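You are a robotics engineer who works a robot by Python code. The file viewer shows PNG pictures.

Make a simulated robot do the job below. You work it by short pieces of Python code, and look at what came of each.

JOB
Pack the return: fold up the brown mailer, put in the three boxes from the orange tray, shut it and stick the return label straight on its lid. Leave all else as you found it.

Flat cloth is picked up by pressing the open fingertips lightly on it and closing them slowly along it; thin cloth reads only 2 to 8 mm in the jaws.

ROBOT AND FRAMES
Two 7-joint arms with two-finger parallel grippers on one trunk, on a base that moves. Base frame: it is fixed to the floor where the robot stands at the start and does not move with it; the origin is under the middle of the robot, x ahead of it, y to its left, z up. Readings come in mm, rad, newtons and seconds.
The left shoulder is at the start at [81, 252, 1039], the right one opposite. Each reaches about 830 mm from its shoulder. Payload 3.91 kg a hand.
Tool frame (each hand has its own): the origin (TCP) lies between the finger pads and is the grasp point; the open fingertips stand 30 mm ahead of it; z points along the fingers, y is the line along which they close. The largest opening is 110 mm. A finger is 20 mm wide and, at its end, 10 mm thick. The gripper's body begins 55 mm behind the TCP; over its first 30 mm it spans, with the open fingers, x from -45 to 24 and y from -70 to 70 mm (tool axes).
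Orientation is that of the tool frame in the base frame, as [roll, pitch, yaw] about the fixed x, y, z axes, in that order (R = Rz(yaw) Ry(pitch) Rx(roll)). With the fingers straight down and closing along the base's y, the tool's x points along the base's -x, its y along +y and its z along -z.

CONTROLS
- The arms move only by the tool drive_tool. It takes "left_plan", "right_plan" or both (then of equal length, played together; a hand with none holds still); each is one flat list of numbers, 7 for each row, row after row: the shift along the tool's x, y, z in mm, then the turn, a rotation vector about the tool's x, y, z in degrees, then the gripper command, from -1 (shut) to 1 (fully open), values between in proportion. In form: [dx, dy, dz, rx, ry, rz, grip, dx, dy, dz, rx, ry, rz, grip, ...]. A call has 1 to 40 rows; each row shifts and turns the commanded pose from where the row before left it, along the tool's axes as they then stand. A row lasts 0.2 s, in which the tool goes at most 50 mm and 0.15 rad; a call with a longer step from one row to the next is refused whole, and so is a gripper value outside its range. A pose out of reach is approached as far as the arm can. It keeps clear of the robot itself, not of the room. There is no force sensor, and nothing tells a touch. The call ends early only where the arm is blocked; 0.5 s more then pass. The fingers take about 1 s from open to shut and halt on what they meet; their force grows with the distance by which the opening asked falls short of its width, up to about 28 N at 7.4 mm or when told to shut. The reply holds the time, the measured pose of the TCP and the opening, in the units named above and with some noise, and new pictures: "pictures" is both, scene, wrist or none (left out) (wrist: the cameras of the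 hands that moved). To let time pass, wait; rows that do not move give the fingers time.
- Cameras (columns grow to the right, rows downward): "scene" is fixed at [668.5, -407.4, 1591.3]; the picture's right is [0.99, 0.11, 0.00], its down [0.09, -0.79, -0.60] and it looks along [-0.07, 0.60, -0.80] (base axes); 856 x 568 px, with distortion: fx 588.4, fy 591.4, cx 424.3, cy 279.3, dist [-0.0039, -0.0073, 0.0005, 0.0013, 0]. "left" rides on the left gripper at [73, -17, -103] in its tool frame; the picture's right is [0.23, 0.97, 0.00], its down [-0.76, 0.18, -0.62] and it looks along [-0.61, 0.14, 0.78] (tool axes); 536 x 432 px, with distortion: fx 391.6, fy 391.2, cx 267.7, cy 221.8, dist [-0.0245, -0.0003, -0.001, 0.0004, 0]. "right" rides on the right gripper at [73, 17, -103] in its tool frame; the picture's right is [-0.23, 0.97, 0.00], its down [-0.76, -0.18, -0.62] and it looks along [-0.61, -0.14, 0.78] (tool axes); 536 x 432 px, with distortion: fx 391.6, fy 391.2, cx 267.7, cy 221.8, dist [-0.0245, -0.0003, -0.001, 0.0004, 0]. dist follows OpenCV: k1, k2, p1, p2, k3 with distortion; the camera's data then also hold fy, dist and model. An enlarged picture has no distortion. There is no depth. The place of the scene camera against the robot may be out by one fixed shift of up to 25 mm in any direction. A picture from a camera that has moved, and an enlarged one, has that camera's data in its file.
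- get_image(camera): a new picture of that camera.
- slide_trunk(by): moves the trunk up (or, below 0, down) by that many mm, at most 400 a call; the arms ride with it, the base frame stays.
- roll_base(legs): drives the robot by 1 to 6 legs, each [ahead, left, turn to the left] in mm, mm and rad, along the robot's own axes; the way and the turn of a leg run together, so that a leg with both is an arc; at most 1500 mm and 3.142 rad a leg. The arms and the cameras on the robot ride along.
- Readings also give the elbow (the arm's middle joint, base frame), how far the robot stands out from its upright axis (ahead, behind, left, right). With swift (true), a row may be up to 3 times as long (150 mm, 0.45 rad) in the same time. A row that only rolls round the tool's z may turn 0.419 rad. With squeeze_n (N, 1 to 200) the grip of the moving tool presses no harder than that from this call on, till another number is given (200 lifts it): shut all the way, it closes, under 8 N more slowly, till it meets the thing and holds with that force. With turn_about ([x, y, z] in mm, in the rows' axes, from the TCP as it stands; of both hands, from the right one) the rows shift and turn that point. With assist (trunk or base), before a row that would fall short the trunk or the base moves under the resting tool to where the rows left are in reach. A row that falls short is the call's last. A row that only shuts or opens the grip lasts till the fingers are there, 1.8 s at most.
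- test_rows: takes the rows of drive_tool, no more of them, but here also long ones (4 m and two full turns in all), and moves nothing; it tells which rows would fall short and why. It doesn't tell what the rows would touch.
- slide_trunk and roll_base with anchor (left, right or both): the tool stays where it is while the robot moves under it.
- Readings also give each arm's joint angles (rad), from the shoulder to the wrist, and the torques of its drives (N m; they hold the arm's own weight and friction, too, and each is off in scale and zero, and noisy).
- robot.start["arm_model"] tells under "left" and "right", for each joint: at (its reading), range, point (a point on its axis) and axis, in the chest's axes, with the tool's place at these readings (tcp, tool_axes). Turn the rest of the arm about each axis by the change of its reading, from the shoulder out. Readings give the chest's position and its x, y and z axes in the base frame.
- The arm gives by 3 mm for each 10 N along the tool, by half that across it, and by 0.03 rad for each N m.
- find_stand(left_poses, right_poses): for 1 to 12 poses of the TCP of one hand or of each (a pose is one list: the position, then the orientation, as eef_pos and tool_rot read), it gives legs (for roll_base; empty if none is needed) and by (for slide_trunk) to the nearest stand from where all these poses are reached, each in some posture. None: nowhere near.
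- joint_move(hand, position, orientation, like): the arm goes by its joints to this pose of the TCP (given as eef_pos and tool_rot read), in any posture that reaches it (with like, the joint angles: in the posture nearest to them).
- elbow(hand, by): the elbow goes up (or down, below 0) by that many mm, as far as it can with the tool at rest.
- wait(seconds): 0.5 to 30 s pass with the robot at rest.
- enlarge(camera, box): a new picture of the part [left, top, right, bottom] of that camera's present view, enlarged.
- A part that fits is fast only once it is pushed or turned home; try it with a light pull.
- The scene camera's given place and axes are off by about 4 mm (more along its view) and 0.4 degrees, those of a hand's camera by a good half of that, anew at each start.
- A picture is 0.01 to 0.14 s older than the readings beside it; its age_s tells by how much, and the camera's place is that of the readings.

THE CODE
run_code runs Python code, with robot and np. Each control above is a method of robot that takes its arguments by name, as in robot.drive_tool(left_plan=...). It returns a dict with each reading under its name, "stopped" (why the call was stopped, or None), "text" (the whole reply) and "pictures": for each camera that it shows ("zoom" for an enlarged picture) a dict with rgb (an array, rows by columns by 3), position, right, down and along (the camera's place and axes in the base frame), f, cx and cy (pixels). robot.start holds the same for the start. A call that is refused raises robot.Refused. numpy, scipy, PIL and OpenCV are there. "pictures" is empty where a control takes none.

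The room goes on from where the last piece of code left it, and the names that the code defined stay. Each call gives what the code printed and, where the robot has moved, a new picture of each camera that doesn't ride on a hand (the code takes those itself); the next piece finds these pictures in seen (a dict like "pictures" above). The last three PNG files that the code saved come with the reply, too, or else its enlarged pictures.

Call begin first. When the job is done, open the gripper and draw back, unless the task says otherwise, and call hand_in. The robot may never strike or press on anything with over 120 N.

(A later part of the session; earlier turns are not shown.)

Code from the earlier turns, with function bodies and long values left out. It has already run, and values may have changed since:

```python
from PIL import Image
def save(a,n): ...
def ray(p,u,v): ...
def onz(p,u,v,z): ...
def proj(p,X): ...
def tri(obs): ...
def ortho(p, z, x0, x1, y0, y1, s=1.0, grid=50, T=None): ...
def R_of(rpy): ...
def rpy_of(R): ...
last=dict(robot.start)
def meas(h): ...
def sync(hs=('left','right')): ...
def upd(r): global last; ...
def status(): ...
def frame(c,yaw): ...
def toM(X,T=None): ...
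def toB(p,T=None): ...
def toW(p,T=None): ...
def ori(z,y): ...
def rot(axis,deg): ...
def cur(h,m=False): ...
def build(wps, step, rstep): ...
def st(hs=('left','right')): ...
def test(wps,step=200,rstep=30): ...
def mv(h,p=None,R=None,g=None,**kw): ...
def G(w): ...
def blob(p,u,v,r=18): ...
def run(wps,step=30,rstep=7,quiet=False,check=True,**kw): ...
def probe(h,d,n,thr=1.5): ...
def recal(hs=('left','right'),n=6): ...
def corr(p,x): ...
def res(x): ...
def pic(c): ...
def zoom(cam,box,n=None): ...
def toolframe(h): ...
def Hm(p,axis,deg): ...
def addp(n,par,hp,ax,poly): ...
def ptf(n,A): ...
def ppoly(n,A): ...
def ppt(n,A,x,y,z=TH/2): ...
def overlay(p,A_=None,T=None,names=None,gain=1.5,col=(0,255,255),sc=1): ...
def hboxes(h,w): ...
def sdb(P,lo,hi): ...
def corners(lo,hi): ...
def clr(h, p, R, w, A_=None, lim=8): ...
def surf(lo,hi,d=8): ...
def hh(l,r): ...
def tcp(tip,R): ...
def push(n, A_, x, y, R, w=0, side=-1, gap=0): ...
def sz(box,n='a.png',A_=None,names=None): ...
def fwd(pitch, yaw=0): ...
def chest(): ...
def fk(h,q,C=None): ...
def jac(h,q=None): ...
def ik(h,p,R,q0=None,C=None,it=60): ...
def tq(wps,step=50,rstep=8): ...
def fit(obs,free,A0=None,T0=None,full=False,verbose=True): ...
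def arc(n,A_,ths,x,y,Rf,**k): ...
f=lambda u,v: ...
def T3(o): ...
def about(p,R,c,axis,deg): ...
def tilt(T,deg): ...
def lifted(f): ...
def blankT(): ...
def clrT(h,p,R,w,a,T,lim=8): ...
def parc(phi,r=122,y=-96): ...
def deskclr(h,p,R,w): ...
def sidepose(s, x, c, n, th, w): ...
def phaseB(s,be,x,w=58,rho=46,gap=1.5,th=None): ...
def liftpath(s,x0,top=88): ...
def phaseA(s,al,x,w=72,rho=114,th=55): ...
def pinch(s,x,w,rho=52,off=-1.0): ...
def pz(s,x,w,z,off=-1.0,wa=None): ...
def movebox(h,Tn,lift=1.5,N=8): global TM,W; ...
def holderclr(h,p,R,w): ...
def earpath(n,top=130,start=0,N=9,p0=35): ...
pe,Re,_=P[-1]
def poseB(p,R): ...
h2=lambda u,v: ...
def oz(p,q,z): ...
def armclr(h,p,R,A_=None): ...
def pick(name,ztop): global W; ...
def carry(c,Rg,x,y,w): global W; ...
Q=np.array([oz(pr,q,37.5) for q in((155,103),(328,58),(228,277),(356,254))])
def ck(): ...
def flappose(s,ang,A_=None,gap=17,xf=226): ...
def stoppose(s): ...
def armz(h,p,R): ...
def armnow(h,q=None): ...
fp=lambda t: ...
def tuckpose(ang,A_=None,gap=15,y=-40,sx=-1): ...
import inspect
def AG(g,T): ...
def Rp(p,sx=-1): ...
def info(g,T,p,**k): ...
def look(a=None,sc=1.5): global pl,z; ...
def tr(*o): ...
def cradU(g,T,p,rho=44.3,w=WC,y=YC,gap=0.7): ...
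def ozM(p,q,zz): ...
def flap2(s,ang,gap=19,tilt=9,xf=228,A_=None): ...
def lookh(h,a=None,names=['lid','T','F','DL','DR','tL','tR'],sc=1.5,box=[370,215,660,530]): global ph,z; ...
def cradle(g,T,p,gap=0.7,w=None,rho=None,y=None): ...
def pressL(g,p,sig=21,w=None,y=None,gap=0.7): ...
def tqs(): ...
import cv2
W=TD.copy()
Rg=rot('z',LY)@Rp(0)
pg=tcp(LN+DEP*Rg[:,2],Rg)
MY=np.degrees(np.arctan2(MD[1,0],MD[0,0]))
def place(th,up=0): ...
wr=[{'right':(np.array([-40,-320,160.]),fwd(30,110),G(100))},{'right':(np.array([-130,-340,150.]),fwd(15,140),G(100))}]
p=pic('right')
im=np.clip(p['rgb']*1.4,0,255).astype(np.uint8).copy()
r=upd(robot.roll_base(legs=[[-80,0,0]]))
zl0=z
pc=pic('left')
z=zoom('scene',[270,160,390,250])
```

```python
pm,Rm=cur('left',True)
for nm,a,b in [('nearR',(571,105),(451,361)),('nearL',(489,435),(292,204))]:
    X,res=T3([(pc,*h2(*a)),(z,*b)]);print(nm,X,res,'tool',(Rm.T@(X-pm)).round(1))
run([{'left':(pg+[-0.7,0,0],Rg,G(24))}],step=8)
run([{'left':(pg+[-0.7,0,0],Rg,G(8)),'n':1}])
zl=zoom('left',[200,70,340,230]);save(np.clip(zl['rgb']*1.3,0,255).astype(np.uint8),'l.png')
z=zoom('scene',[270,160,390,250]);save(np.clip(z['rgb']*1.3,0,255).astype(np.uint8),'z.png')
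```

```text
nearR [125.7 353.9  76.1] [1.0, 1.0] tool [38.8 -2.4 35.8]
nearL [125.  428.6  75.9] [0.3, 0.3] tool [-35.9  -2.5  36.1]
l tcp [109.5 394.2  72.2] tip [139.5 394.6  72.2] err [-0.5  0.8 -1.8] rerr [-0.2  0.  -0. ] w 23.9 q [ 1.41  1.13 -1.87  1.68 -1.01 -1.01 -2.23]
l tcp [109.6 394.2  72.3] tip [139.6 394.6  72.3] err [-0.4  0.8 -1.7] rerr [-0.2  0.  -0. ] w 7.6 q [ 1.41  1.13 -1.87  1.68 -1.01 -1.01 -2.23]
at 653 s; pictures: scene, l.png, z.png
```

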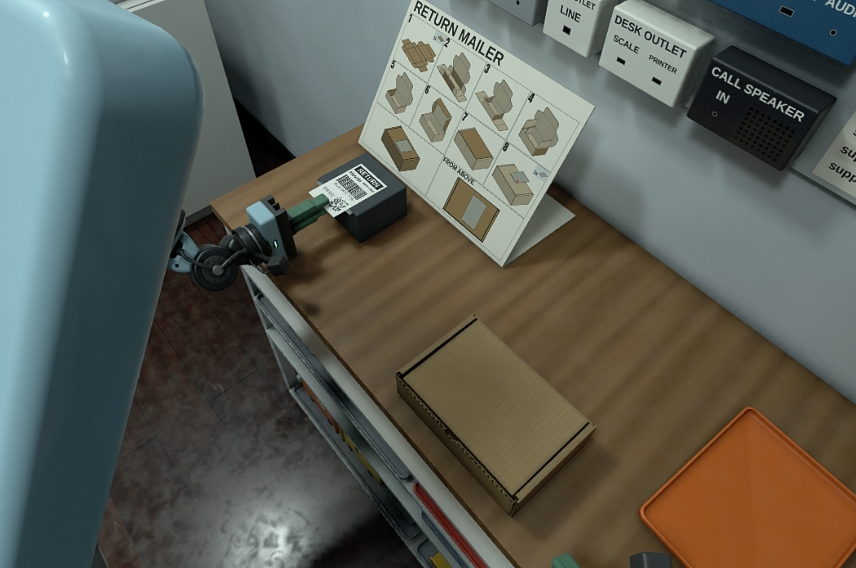

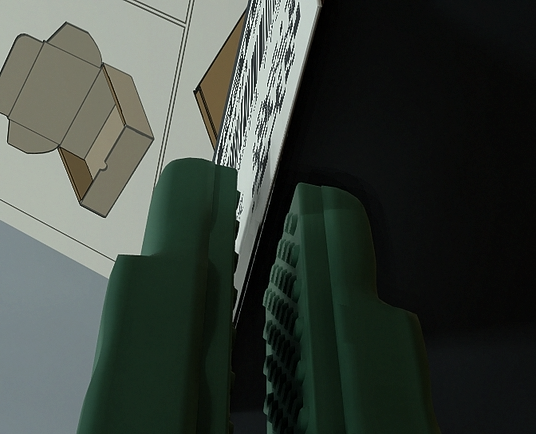

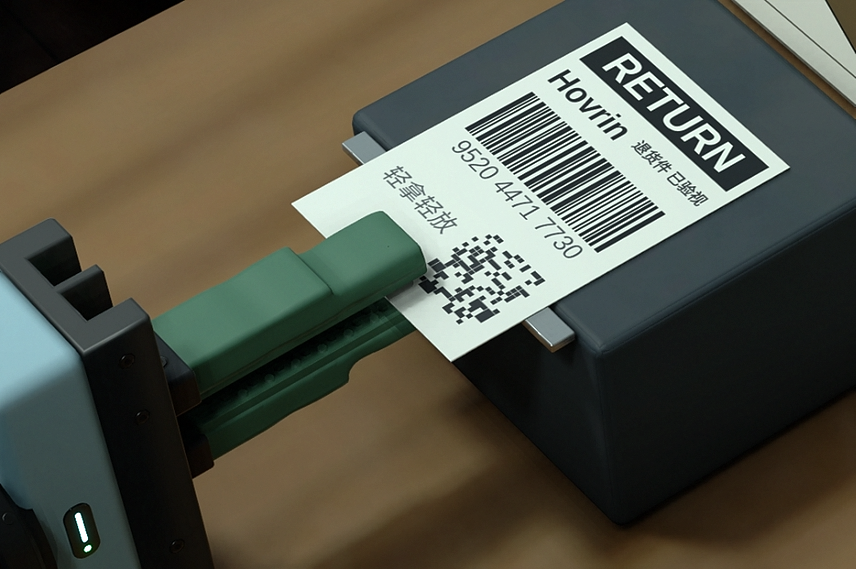

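```python
pg2=pg+[-0.7,0,1.5]
run([{'left':(pg2,Rg,G(8))}],step=3)
zl=zoom('left',[200,70,340,230]);save(np.clip(zl['rgb']*1.6,0,255).astype(np.uint8),'l0.png')
run([{'left':(pg2,Rg,-1),'n':1}],squeeze_n=25)
zl=zoom('left',[200,70,340,230]);save(np.clip(zl['rgb']*1.6,0,255).astype(np.uint8),'l.png')
z=zoom('scene',[270,160,390,250]);save(np.clip(z['rgb']*1.3,0,255).astype(np.uint8),'z.png')
```

```text
l tcp [111.3 393.1  74.4] tip [141.3 393.5  74.4] err [ 1.3 -0.4 -1.1] rerr [-0.2  0.  -0. ] w 7.6 q [ 1.41  1.13 -1.87  1.68 -1.   -1.01 -2.23]
l tcp [110.1 394.   74.6] tip [140.1 394.4  74.6] err [ 0.1  0.5 -0.9] rerr [-0.2  0.  -0. ] w 0.2 q [ 1.41  1.13 -1.87  1.69 -1.   -1.01 -2.23]
at 659 s; pictures: scene, l0.png, l.png, z.png
```

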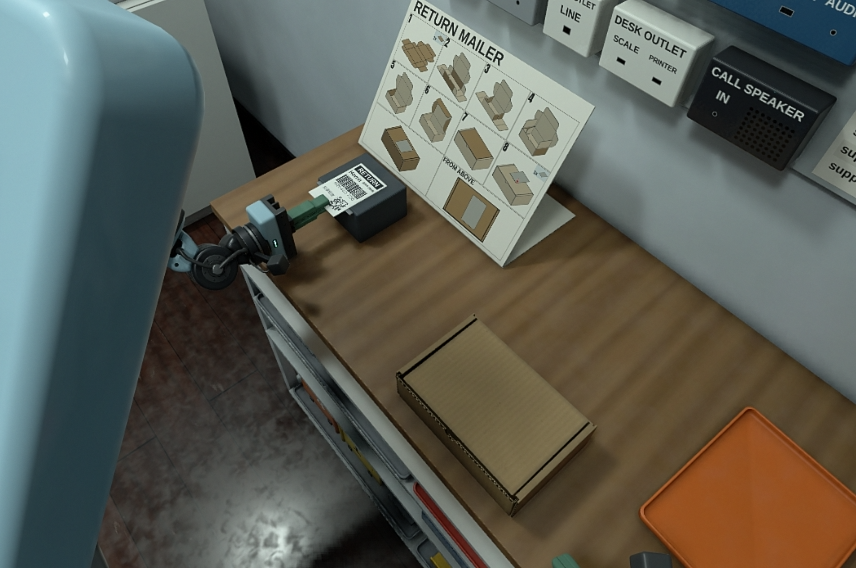

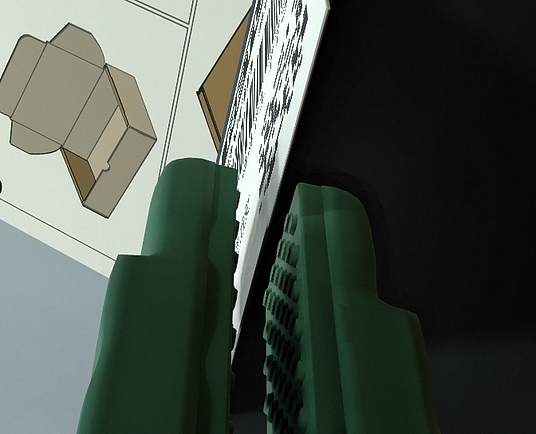

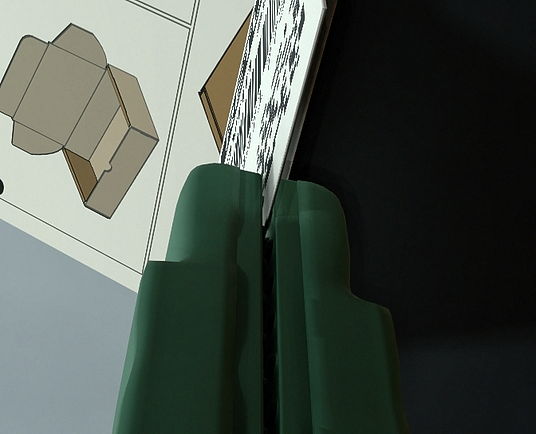

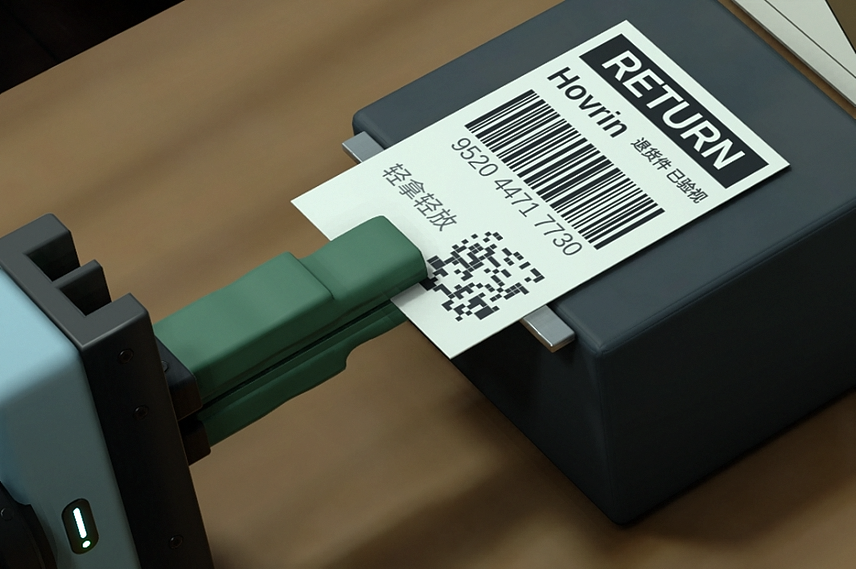

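```python
run([{'left':(pg2+[-2,0,4],Rg,-1)},{'left':(pg2+[-10,0,16],Rg,-1)}],step=4,squeeze_n=25)
pd=pic('left');save(np.asarray(Image.fromarray(np.clip(pd['rgb']*1.2,0,255).astype(np.uint8)).resize((1072,864))),'l.png')
z=zoom('scene',[270,150,410,255]);save(np.clip(z['rgb']*1.3,0,255).astype(np.uint8),'z.png')
```

```text
l tcp [100.5 393.8  90.2] tip [130.5 394.2  90.2] err [ 0.5  0.4 -1.3] rerr [-0.2  0.  -0. ] w 0.2 q [ 1.42  1.18 -1.86  1.76 -0.99 -1.   -2.27]
at 660 s; pictures: scene, l.png, z.png
```

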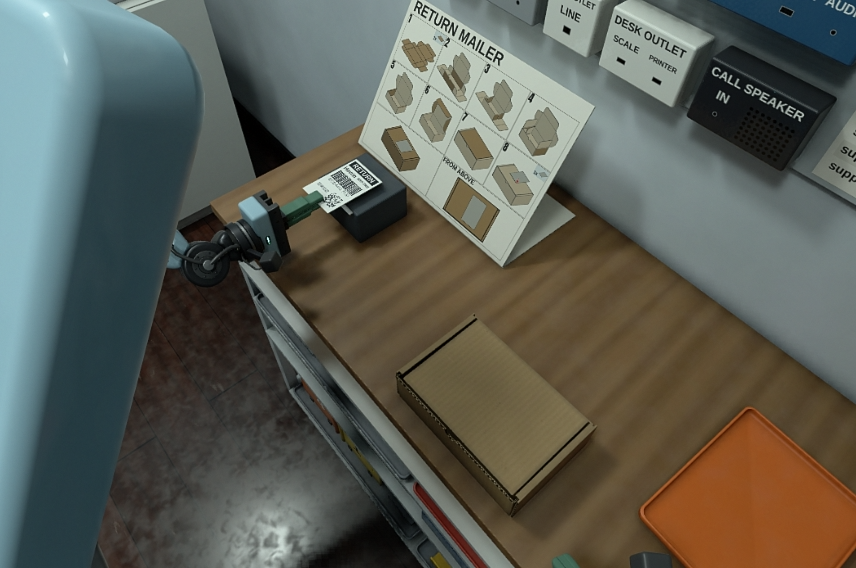

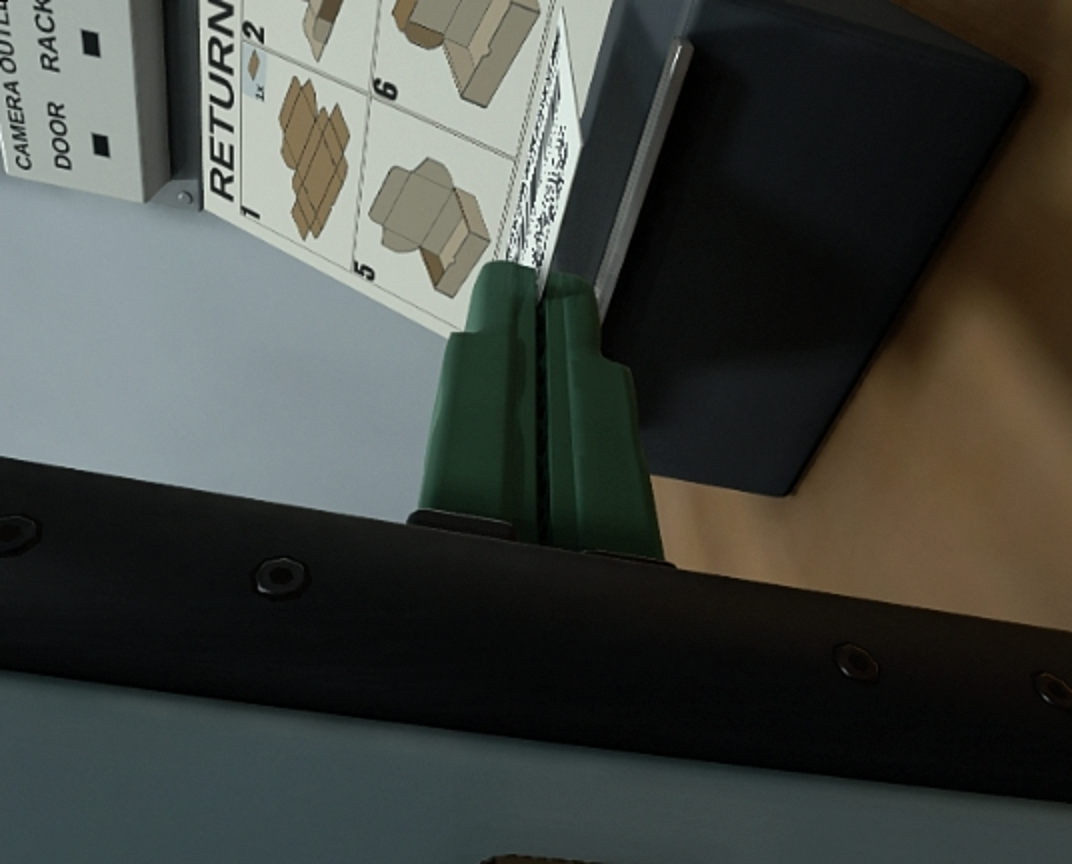

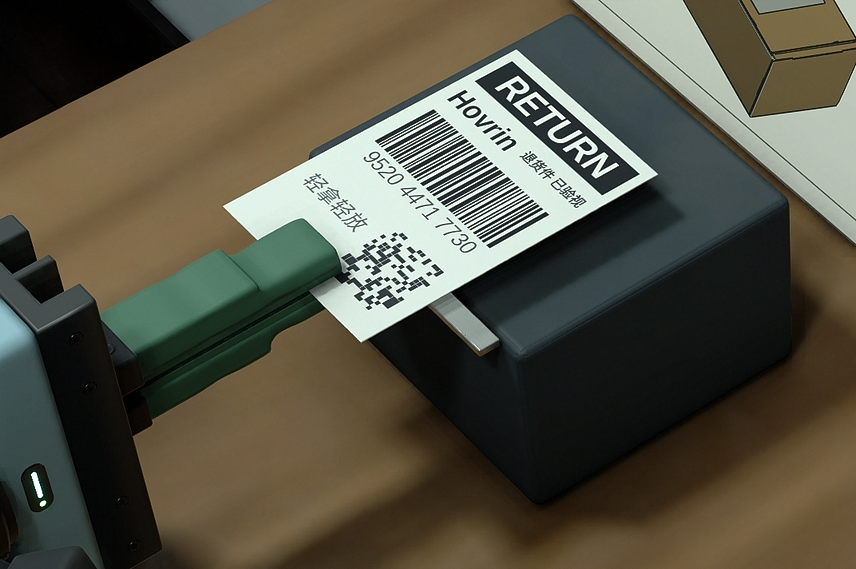

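```python
wl=[{'left':(np.array([65,385,115.]),Rg,-1)},{'left':(np.array([50,280,125.]),Rp(5),-1)},{'left':(np.array([42,100,125.]),Rp(9),-1)},{'left':(*place(9.5,18),-1)}]
print(tq(wl))
run(wl,step=25,squeeze_n=25)
pd=pic('left');save(np.asarray(Image.fromarray(np.clip(pd['rgb']*1.2,0,255).astype(np.uint8)).resize((1072,864))),'l.png')
z=zoom('scene',[385,305,625,525]);save(np.clip(z['rgb']*1.4,0,255).astype(np.uint8),'z.png')
```

```text
every row is in reach
l tcp [ 36.9 -74.2 110.9] tip [ 66.4 -73.5 105.8] err [-0.5 -1.4  1.6] rerr [-0.1  0.2 -0. ] w 0.2 q [ 1.44  0.05 -1.82  1.7  -0.34 -1.76 -2.93]
at 665 s; pictures: scene, l.png, z.png
```

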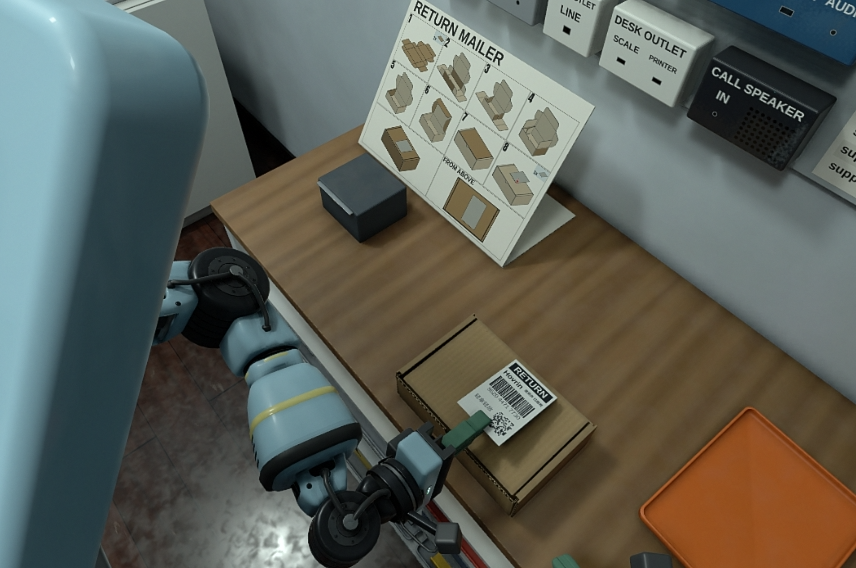

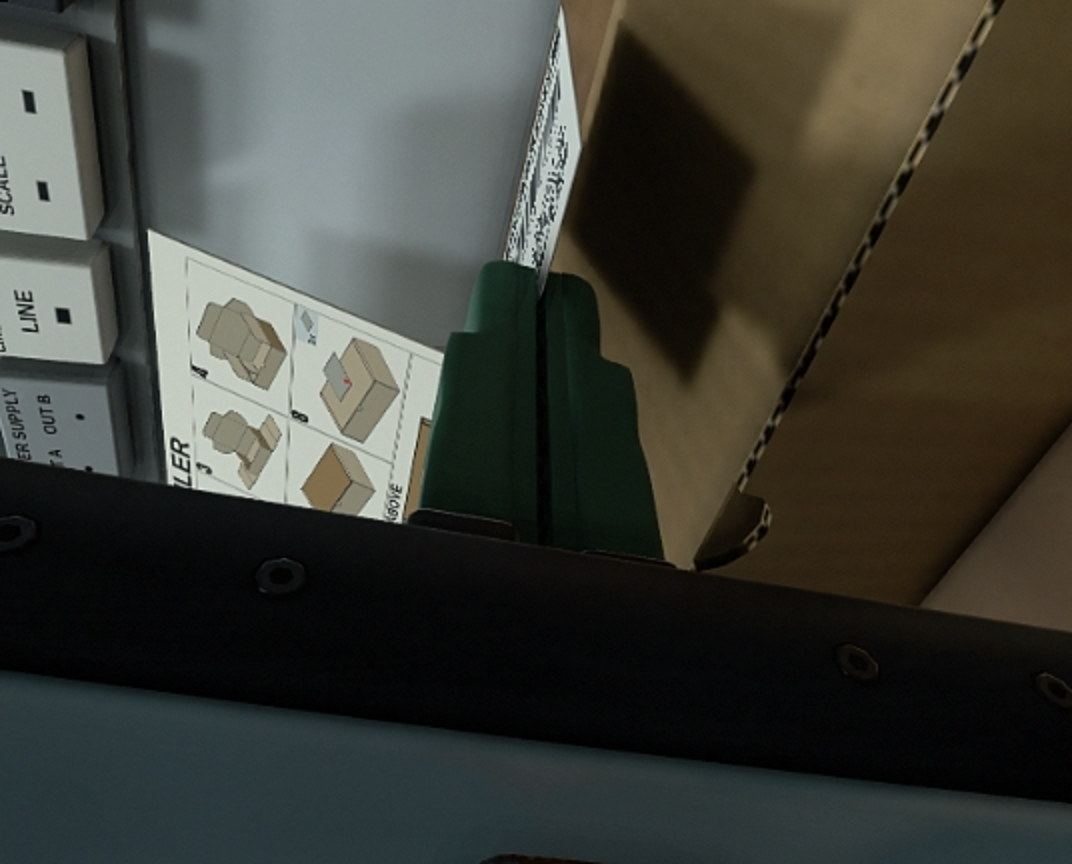

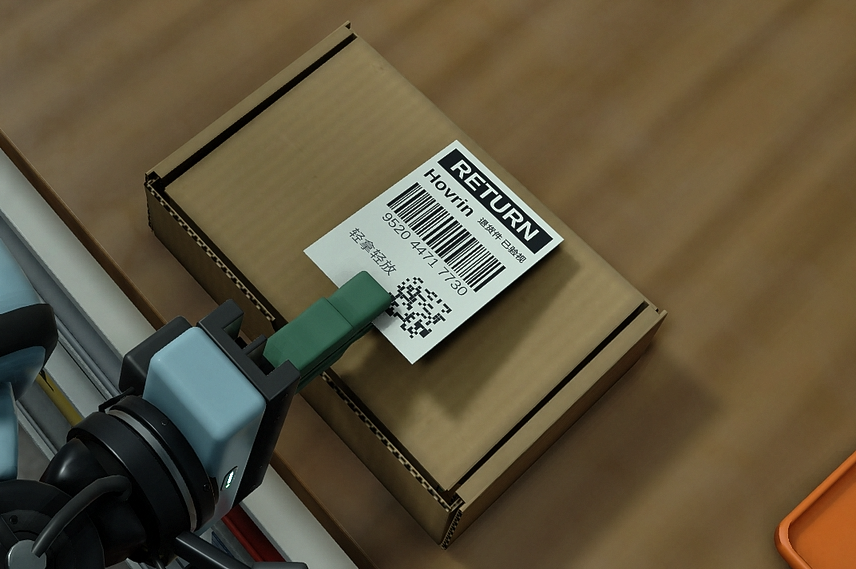

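```python
def ray(p,uv):
    a=oz(p,uv,0.);b=oz(p,uv,200.);return np.array(a),np.array(b)-np.array(a)
def onplane(p,uv,P,n):
    a,d=ray(p,uv);return a+d*((P-a)@n)/(d@n)
lidpx=[(356,37),(645,302),(449,491),(165,189)]
LC=np.array([oz(z,q,zz) for q,zz in zip(lidpx,[70,70,68.5,68.5])]);print(LC)
ex=(LC[0]+LC[1]-LC[2]-LC[3]);ey=(LC[0]+LC[3]-LC[1]-LC[2]);print('lid yaw',np.degrees(np.arctan2(ex[1],ex[0])),np.degrees(np.arctan2(-ey[0],ey[1])),'centre',LC.mean(0))
pm,Rm=cur('left',True)
Q=np.array([onplane(z,q,pm,Rm[:,1]) for q in [(456,141),(565,237),(412,363),(304,250)]]);print(Q.round(1),((Q-pm)@Rm).round(1))
ex=(Q[0]+Q[1]-Q[2]-Q[3]);ey=(Q[0]+Q[3]-Q[1]-Q[2]);print('label yaw',np.degrees(np.arctan2(ex[1],ex[0])),np.degrees(np.arctan2(-ey[0],ey[1])),'centre',Q.mean(0),np.linalg.norm(ex)/2,np.linalg.norm(ey)/2)
RPn=fwd(70,80)
wr=[{'right':(np.array([110,-200,190.]),fwd(55,75),-1)},{'right':(tcp([152,-110,135],RPn),RPn,-1)}]
print(tq(wr+[{'right':(tcp([155,-71,70],RPn),RPn,-1)}]))
run(wr)
pe=pic('right');save(np.asarray(Image.fromarray(np.clip(pe['rgb']*1.2,0,255).astype(np.uint8)).resize((1072,864))),'r.png')
```

```text
Traceback (most recent call last):
  File "code163", line 6, in <module>
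    LC=np.array([oz(z,q,zz) for q,zz in zip(lidpx,[70,70,68.5,68.5])]);print(LC)
                 ~~^^^^^^^^
  File "code79", line 7, in oz
    def oz(p,q,z): return toW(onz(p,*q,ZT+z),TD).round(1)
                              ~~~^^^^^^^^^^^
  File "code4", line 14, in onz
    o,d=ray(p,u,v); return o+d*(z-o[2])/d[2]
        ~~~^^^^^^^
TypeError: ray() takes 2 positional arguments but 3 were given
at 665 s; pictures: none, as the robot has not moved
```

```python
import linecache
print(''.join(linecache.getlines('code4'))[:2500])
print(list(z.keys()),list(pd.keys()))
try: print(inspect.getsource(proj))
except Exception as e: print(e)
```

```text
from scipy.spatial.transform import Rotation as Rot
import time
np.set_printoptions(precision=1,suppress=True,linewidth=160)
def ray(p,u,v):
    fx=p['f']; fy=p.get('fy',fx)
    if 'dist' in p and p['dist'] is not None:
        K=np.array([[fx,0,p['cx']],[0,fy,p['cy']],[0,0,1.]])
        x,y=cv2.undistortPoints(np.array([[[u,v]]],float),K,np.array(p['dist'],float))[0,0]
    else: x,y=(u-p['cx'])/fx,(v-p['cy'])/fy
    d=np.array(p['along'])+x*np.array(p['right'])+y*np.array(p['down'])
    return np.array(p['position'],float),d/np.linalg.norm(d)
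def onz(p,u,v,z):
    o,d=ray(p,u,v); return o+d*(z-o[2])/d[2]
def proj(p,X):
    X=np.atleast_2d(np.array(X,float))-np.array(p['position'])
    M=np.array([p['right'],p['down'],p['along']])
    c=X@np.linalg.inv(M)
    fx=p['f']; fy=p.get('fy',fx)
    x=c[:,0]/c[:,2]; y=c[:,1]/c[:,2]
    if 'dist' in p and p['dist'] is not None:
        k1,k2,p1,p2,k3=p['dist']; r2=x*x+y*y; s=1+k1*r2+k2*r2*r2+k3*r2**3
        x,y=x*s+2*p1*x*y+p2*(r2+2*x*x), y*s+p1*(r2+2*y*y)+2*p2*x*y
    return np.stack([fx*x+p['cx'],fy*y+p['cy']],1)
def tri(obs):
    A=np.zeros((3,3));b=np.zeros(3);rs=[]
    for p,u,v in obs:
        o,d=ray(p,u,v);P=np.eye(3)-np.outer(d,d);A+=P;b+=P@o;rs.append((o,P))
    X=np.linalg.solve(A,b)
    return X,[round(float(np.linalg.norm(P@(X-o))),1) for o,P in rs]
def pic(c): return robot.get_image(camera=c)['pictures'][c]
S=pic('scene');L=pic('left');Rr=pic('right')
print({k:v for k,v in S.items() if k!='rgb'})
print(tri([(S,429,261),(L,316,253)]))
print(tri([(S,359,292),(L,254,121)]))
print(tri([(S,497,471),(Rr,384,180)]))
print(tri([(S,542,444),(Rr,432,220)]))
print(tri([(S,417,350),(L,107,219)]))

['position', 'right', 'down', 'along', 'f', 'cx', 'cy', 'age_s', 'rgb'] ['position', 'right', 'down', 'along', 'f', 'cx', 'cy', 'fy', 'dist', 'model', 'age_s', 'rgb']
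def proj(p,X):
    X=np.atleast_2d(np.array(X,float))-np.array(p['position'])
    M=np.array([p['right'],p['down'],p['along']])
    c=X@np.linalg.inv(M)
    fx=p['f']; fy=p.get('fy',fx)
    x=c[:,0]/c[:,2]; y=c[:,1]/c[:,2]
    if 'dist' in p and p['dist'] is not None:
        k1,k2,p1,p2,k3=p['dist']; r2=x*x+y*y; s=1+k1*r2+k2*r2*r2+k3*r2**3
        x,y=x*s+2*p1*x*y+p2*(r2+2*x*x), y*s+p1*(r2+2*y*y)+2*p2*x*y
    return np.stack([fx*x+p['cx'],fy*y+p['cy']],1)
at 665 s; pictures: none, as the robot has not moved
```

```python
exec(''.join(linecache.getlines('code4')[3:11]))
def onplane(p,uv,P,n):
    o,d=ray(p,*uv);o=toW(o);d=W[:3,:3].T@d;return o+d*((P-o)@n)/(d@n)
lidpx=[(356,37),(645,302),(449,491),(165,189)]
LC=np.array([oz(z,q,zz) for q,zz in zip(lidpx,[70,70,68.5,68.5])]);print(LC)
def yawof(Q):
    ex=(Q[0]+Q[1]-Q[2]-Q[3]);ey=(Q[0]+Q[3]-Q[1]-Q[2]);return np.degrees(np.arctan2(ex[1],ex[0])).round(2),np.degrees(np.arctan2(-ey[0],ey[1])).round(2),Q.mean(0).round(1),(np.linalg.norm(ex)/2).round(1),(np.linalg.norm(ey)/2).round(1)
print('lid',yawof(LC))
pm,Rm=cur('left',True)
Q=np.array([onplane(z,q,pm,Rm[:,1]) for q in [(456,141),(565,237),(412,363),(304,250)]]);print(Q.round(1),((Q-pm)@Rm).round(1))
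print('label',yawof(Q))
RPn=fwd(70,80)
wr=[{'right':(np.array([110,-200,190.]),fwd(55,75),-1)},{'right':(tcp([152,-110,135],RPn),RPn,-1)}]
print(tq(wr+[{'right':(tcp([155,-71,70],RPn),RPn,-1)}]))
run(wr)
pe=pic('right');save(np.asarray(Image.fromarray(np.clip(pe['rgb']*1.2,0,255).astype(np.uint8)).resize((1072,864))),'r.png')
```

```text
Traceback (most recent call last):
  File "code165", line 5, in <module>
    LC=np.array([oz(z,q,zz) for q,zz in zip(lidpx,[70,70,68.5,68.5])]);print(LC)
                 ~~^^^^^^^^
  File "code79", line 7, in oz
    def oz(p,q,z): return toW(onz(p,*q,ZT+z),TD).round(1)
                              ~~~^^^^^^^^^^^
  File "code4", line 14, in onz
    o,d=ray(p,u,v); return o+d*(z-o[2])/d[2]
    ^^^
TypeError: cannot unpack non-iterable NoneType object
at 665 s; pictures: none, as the robot has not moved
```

```python
def ray(p,u,v):
    fx=p['f']; fy=p.get('fy',fx)
    if 'dist' in p and p['dist'] is not None:
        K=np.array([[fx,0,p['cx']],[0,fy,p['cy']],[0,0,1.]])
        x,y=cv2.undistortPoints(np.array([[[u,v]]],float),K,np.array(p['dist'],float))[0,0]
    else: x,y=(u-p['cx'])/fx,(v-p['cy'])/fy
    d=np.array(p['along'])+x*np.array(p['right'])+y*np.array(p['down'])
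    return np.array(p['position'],float),d/np.linalg.norm(d)
print('check',oz(zl0,(231,247),73.5),'(was 126.3 431.0)')
LC=np.array([oz(z,q,zz) for q,zz in zip(lidpx,[70,70,68.5,68.5])]);print(LC)
def yawof(Q):
    ex=(Q[0]+Q[1]-Q[2]-Q[3]);ey=(Q[0]+Q[3]-Q[1]-Q[2]);return np.degrees(np.arctan2(ex[1],ex[0])).round(2),np.degrees(np.arctan2(-ey[0],ey[1])).round(2),Q.mean(0).round(1),(np.linalg.norm(ex)/2).round(1),(np.linalg.norm(ey)/2).round(1)
print('lid',yawof(LC))
pm,Rm=cur('left',True)
Q=np.array([onplane(z,q,pm,Rm[:,1]) for q in [(456,141),(565,237),(412,363),(304,250)]]);print(Q.round(1),((Q-pm)@Rm).round(1))
print('label',yawof(Q))
RPn=fwd(70,80)
wr=[{'right':(np.array([110,-200,190.]),fwd(55,75),-1)},{'right':(tcp([152,-110,135],RPn),RPn,-1)}]
print(tq(wr+[{'right':(tcp([155,-71,70],RPn),RPn,-1)}]))
run(wr)
pe=pic('right');save(np.asarray(Image.fromarray(np.clip(pe['rgb']*1.2,0,255).astype(np.uint8)).resize((1072,864))),'r.png')
```

```text
check [126.3 431.   73.5] (was 126.3 431.0)
[[ 176.7   55.2   70. ]
 [ 181.4 -155.    70. ]
 [  39.  -158.6   68.5]
 [  33.9   49.4   68.5]]
lid (np.float64(1.89), np.float64(1.34), array([107.8, -52.2,  69.2]), np.float64(142.7), np.float64(209.2))
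[[ 163.6  -34.6   89.1]
 [ 167.2 -108.8   88.8]
 [  54.7 -111.2  108. ]
 [  53.8  -36.3  107.8]] [[-36.5  -0.  129.5]
 [ 37.8   0.  131.3]
 [ 37.4  -0.   17.2]
 [-37.5  -0.   18.1]]
label (np.float64(1.07), np.float64(1.78), array([109.8, -72.7,  98.4]), np.float64(112.8), np.float64(74.6))
every row is in reach
r tcp [ 150.3 -120.   163.2] tip [ 152.1 -109.9  135. ] err [0.1 0.1 0. ] rerr [-0.1 -0.   0.1] w 0.0 q [ 2.1  0.4 -2.   1.2 -1.1  1.  -0.7]
at 667 s; pictures: scene, r.png
```

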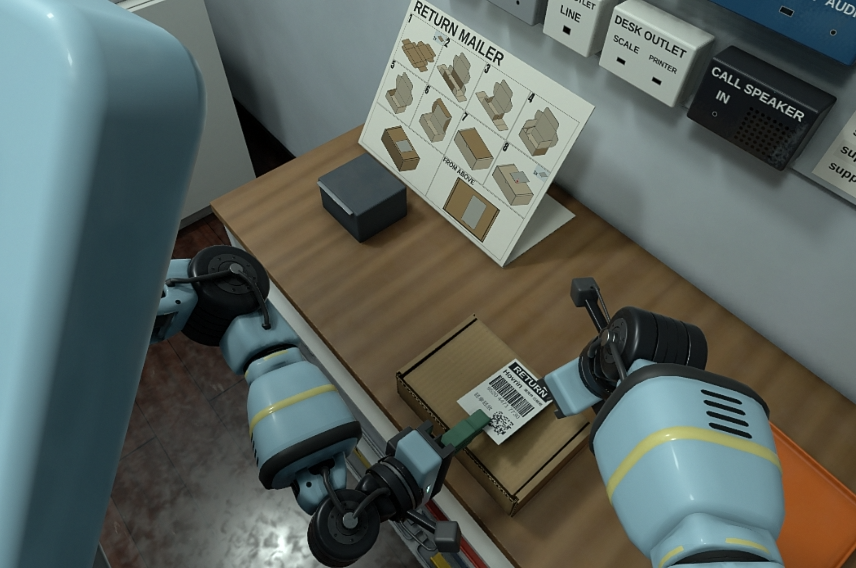

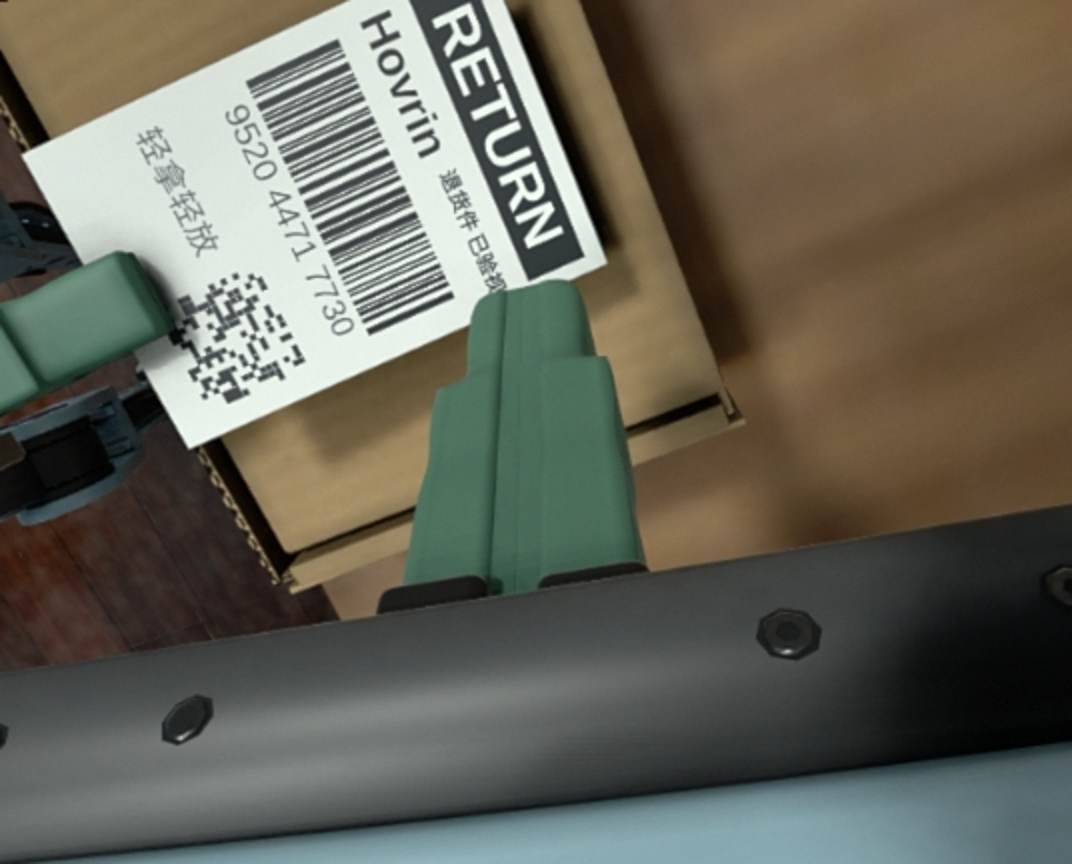

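```python
np.set_printoptions(precision=1,suppress=True)
res={}
for nm,a,b in [('farR',(607,263),(565,237)),('nearR',(189,449),(412,363)),('nearL',(22,154),(304,250)),('lidBR',(722,392),(645,302)),('lidFR',(287,553),(449,491))]:
    res[nm]=T3([(pe,*h2(*a)),(z,*b)]);print(nm,res[nm])
print(pm,cur('left'))
for nm,a,zz in [('farR',(607,263),None),('nearR',(189,449),None),('nearL',(22,154),None)]:
    X=onplane(pe,h2(*a),pm,Rm[:,1]);print(nm,X,(X-pm)@Rm)
for nm,a,zz in [('lidBR',(722,392),70),('lidFR',(287,553),68.5),('backedge',(583,0),70),('frontedge',(222,437),68.5),('frontedge',(0,45),68.5)]: print(nm,oz(pe,h2(*a),zz))
```

```text
farR (array([ 168.9, -107.7,   85.2]), [0.3, 0.3])
nearR (array([  55.7, -109.9,  104.8]), [0.6, 0.6])
nearL (array([ 55. , -34. , 104.7]), [1.2, 1.2])
lidBR (array([ 185.1, -154.8,   64.2]), [0.9, 0.9])
lidFR (array([  40.5, -157.5,   63.2]), [0.4, 0.4])
[ 36.9 -74.2 110.9] (array([ 37.3, -72.9, 109.3]), array([[ 0. , -0.2,  1. ],
       [-1. , -0. ,  0. ],
       [ 0. , -1. , -0.2]]))
farR [ 168.8 -107.1   88.5] [ 36.2   0.  133. ]
nearR [  57.3 -109.   107.6] [35.2 -0.  19.8]
nearL [ 56.5 -33.5 107.3] [-40.2  -0.   20.9]
lidBR [ 185.4 -153.7   70. ]
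lidFR [  43.5 -155.4   68.5]
backedge [185.1 -48.2  70. ]
frontedge [  43.1 -114.    68.5]
frontedge [40.3  3.9 68.5]
at 667 s; pictures: none, as the robot has not moved
```

```python
def place2(up): q,R=place(9.5,up);return q+[0.8,0.8,0],R
run([{'left':(*place2(3),-1)}],step=4,squeeze_n=25)
zl=zoom('left',[220,0,400,150]);save(np.clip(zl['rgb']*1.5,0,255).astype(np.uint8),'l.png')
z=zoom('scene',[440,345,580,465]);save(np.clip(z['rgb']*1.4,0,255).astype(np.uint8),'z.png')
pe=pic('right');save(np.asarray(Image.fromarray(np.clip(pe['rgb']*1.2,0,255).astype(np.uint8)).resize((1072,864))),'r.png')
```

```text
l tcp [ 38.1 -72.4  95.5] tip [ 67.7 -71.7  90.4] err [ 0.  -0.3  1.2] rerr [-0.2  0.2 -0.1] w 0.2 q [ 1.4  0.1 -1.8  1.7 -0.3 -1.7 -2.9]
at 669 s; pictures: scene, l.png, z.png, r.png
```

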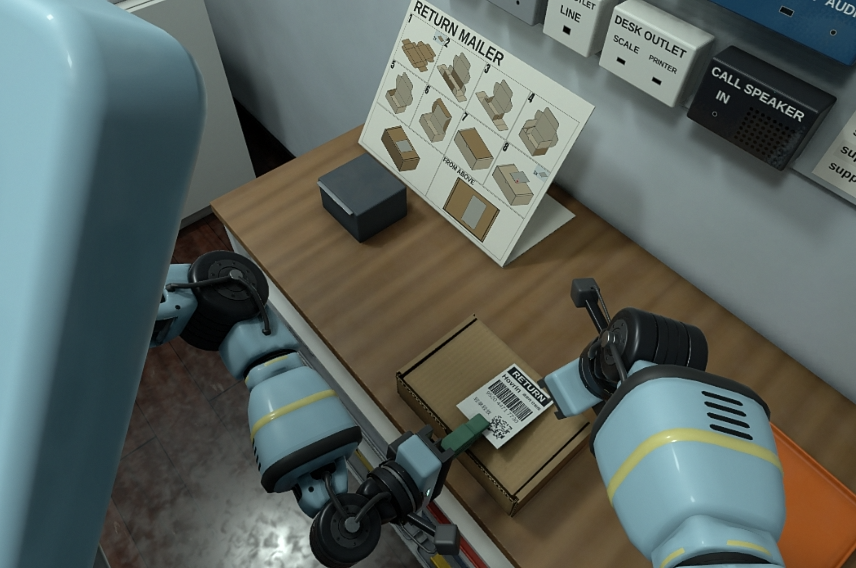

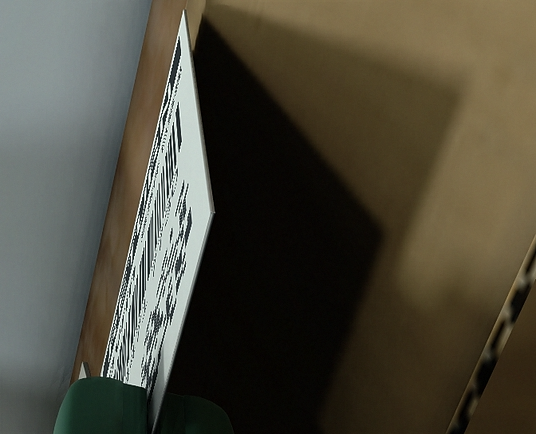

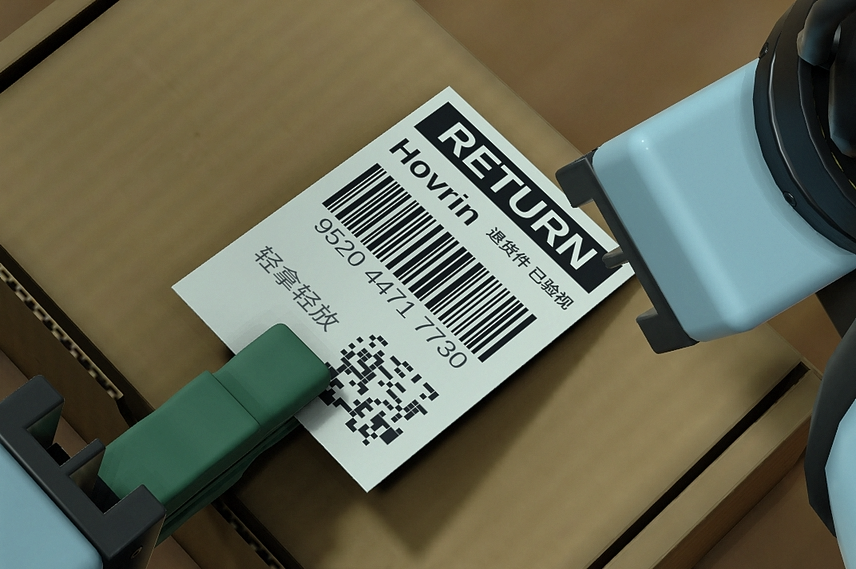

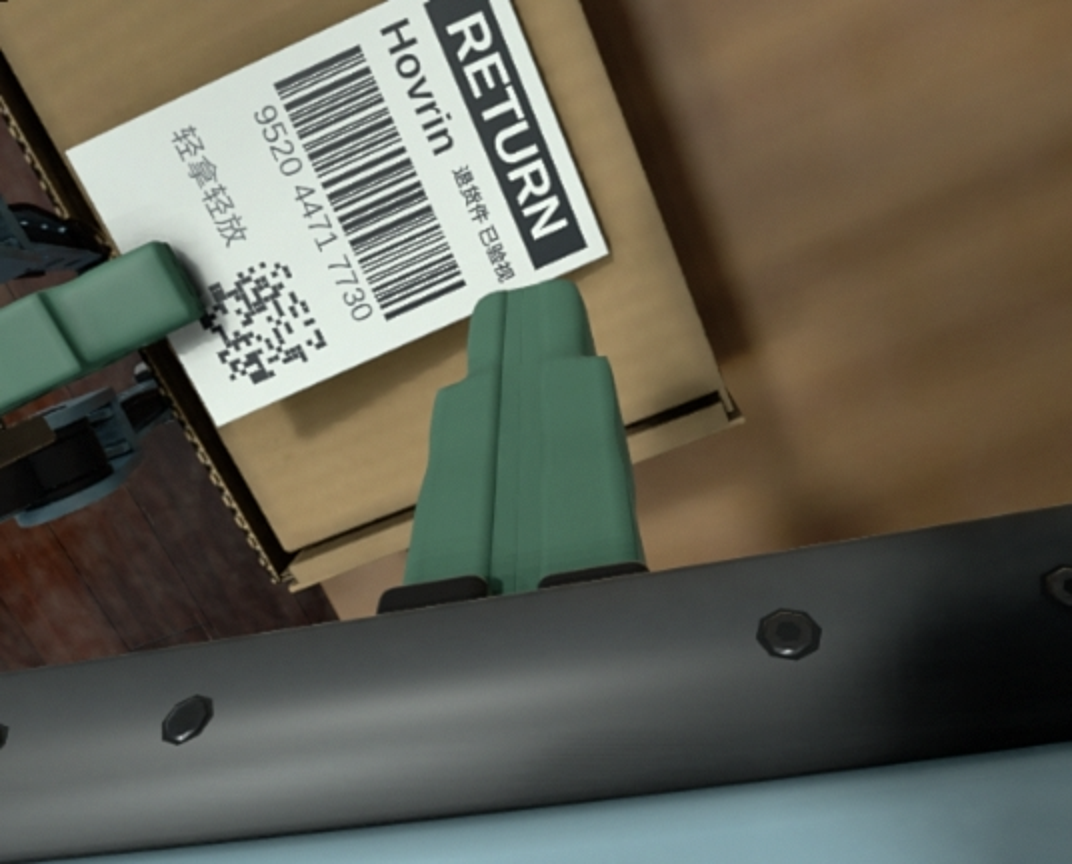

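```python
pm,Rm=cur('left',True)
def ang(a,b): d=b-a;return np.degrees(np.arctan2(d[1],d[0]))
f1,f2=[onplane(pe,h2(*a),pm,Rm[:,1]) for a in [(610,254),(511,0)]];n1,n2=[onplane(pe,h2(*a),pm,Rm[:,1]) for a in [(219,426),(66,149)]]
b1,b2=[oz(pe,h2(*a),70) for a in [(722,392),(581,0)]];r1,r2=oz(pe,h2(287,553),68.5),oz(pe,h2(720,394),70);g1=oz(pe,h2(0,45),68.5)
print('label far',ang(f1,f2)-90,'near',ang(n1,n2)-90,'right',ang(n1,f1),'| lid back',ang(b1,b2)-90,'right',ang(r1,r2),'front',ang(r1,g1)-90);print(f1,n1,n2)
run([{'left':(*place2(-0.8),-1)}],step=2,squeeze_n=25)
zl=zoom('left',[220,0,400,150]);save(np.clip(zl['rgb']*1.5,0,255).astype(np.uint8),'l.png')
```

```text
label far 0.7956313208027979 near 0.8500544299191546 right 0.709181003178333 | lid back 0.4336400038999244 right 0.5688755706594313 front 1.2242363512161205
[ 169.5 -107.9   73.3] [  58.2 -109.3   92.3] [ 57.1 -33.6  92. ]
l tcp [ 38.8 -71.3  91. ] tip [ 68.4 -70.6  85.9] err [0.7 0.7 0.5] rerr [-0.2  0.2 -0.1] w 0.2 q [ 1.4  0.1 -1.8  1.6 -0.4 -1.7 -2.9]
at 669 s; pictures: scene, l.png
```

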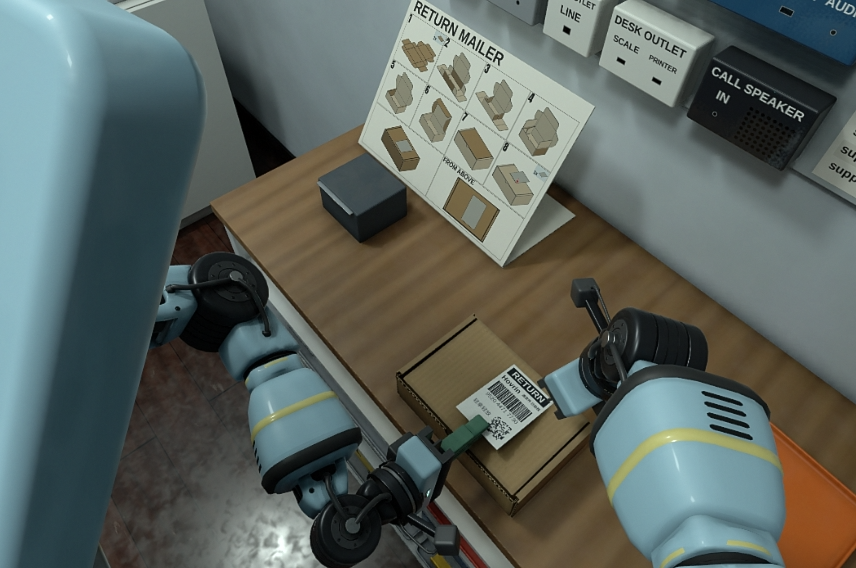

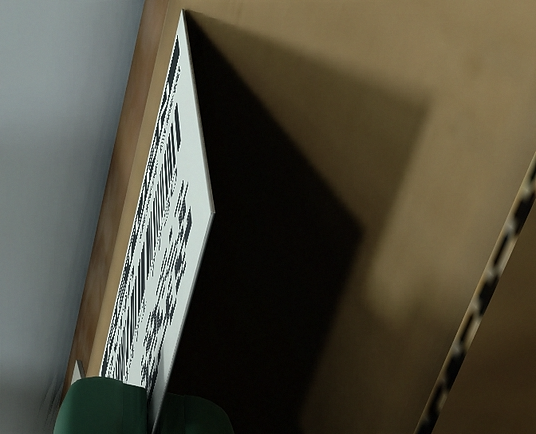

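```python
RPn=fwd(85,90+MY);PIN=np.array([164.,-70,0])
run([{'right':(tcp(PIN+[0,0,105],RPn),RPn,-1)},{'right':(tcp(PIN+[0,0,78],RPn),RPn,-1)}],step=12)
zl=zoom('left',[200,20,320,120]);save(np.clip(zl['rgb']*1.5,0,255).astype(np.uint8),'l.png')
pe=pic('right');save(np.asarray(Image.fromarray(np.clip(pe['rgb']*1.2,0,255).astype(np.uint8)).resize((1072,864))),'r.png')
print(last['right_joint torques'])
```

```text
r tcp [164.8 -73.6 107.8] tip [164.7 -71.   77.9] err [ 0.7 -0.9 -0.1] rerr [-0. -0. -0.] w 0.0 q [ 2.   0.1 -2.1  0.9 -1.1  1.2 -0.9]
[35.17, 0.27, 5.58, -5.46, 0.04, 0.1, -0.07]
at 671 s; pictures: scene, l.png, r.png
```

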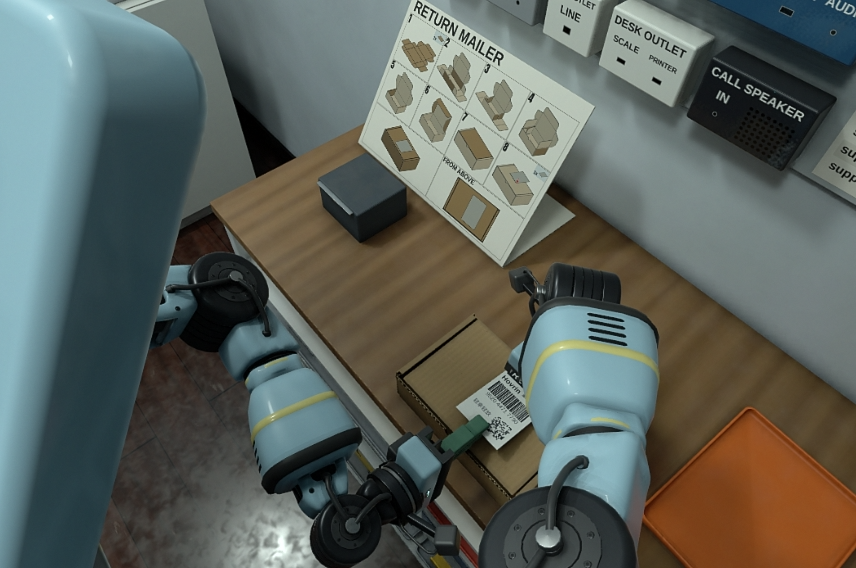

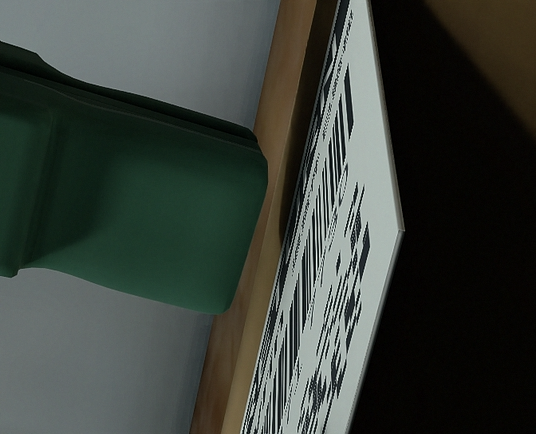

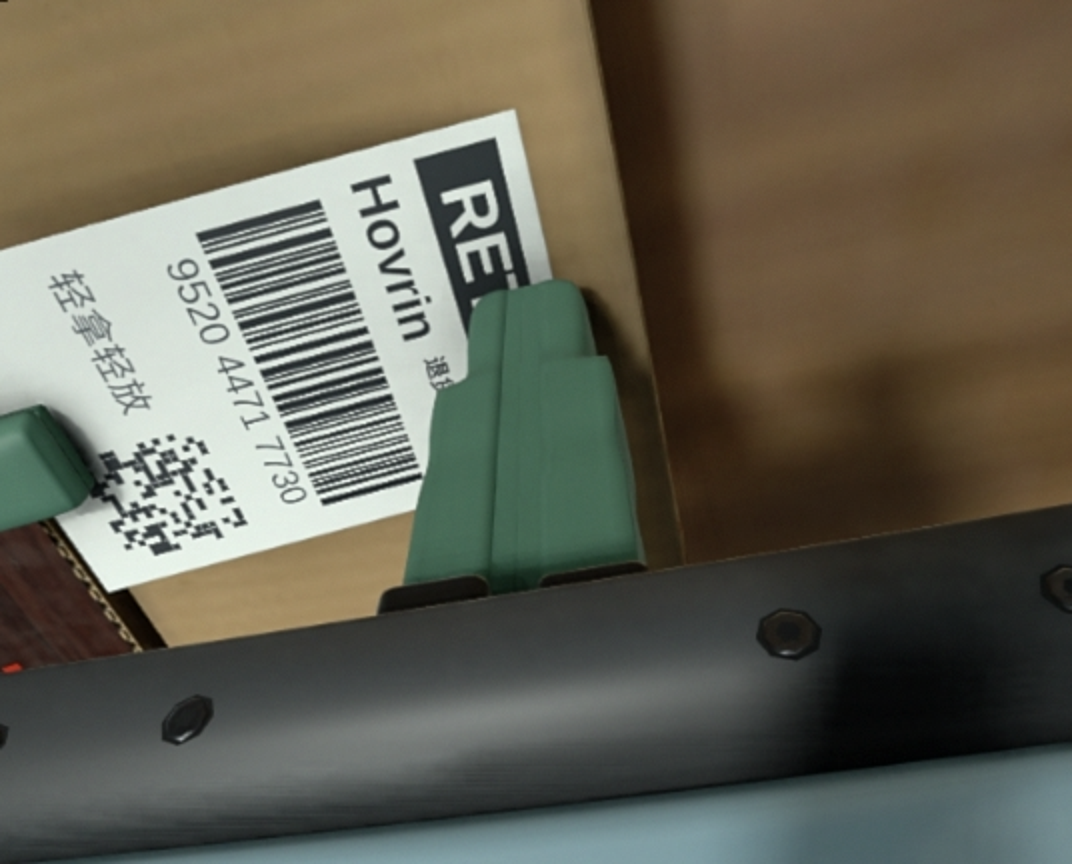

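```python
for zz in (73,70.5):
    run([{'right':(tcp(PIN+[0,0,zz],RPn),RPn,-1)}],step=2);print(last['right_joint torques'])
zl=zoom('left',[200,20,320,120]);save(np.clip(zl['rgb']*1.5,0,255).astype(np.uint8),'l.png')
pe=pic('right');save(np.asarray(Image.fromarray(np.clip(pe['rgb']*1.2,0,255).astype(np.uint8)).resize((1072,864))),'r.png')
```

```text
r tcp [163.  -72.8 102.8] tip [162.9 -70.2  72.9] err [-1.1 -0.2 -0.1] rerr [-0. -0. -0.] w 0.0 q [ 2.   0.1 -2.1  0.9 -1.1  1.2 -0.9]
[34.91, -0.23, 5.45, -5.45, 0.1, 0.05, -0.21]
r tcp [162.7 -72.4 102.6] tip [162.7 -69.8  72.7] err [-1.4  0.2  2.2] rerr [-0. -0. -0.] w 0.0 q [ 2.   0.1 -2.1  0.9 -1.1  1.2 -0.9]
[32.07, 0.13, 4.92, -4.87, -0.1, 0.05, -0.3]
at 673 s; pictures: scene, l.png, r.png
```

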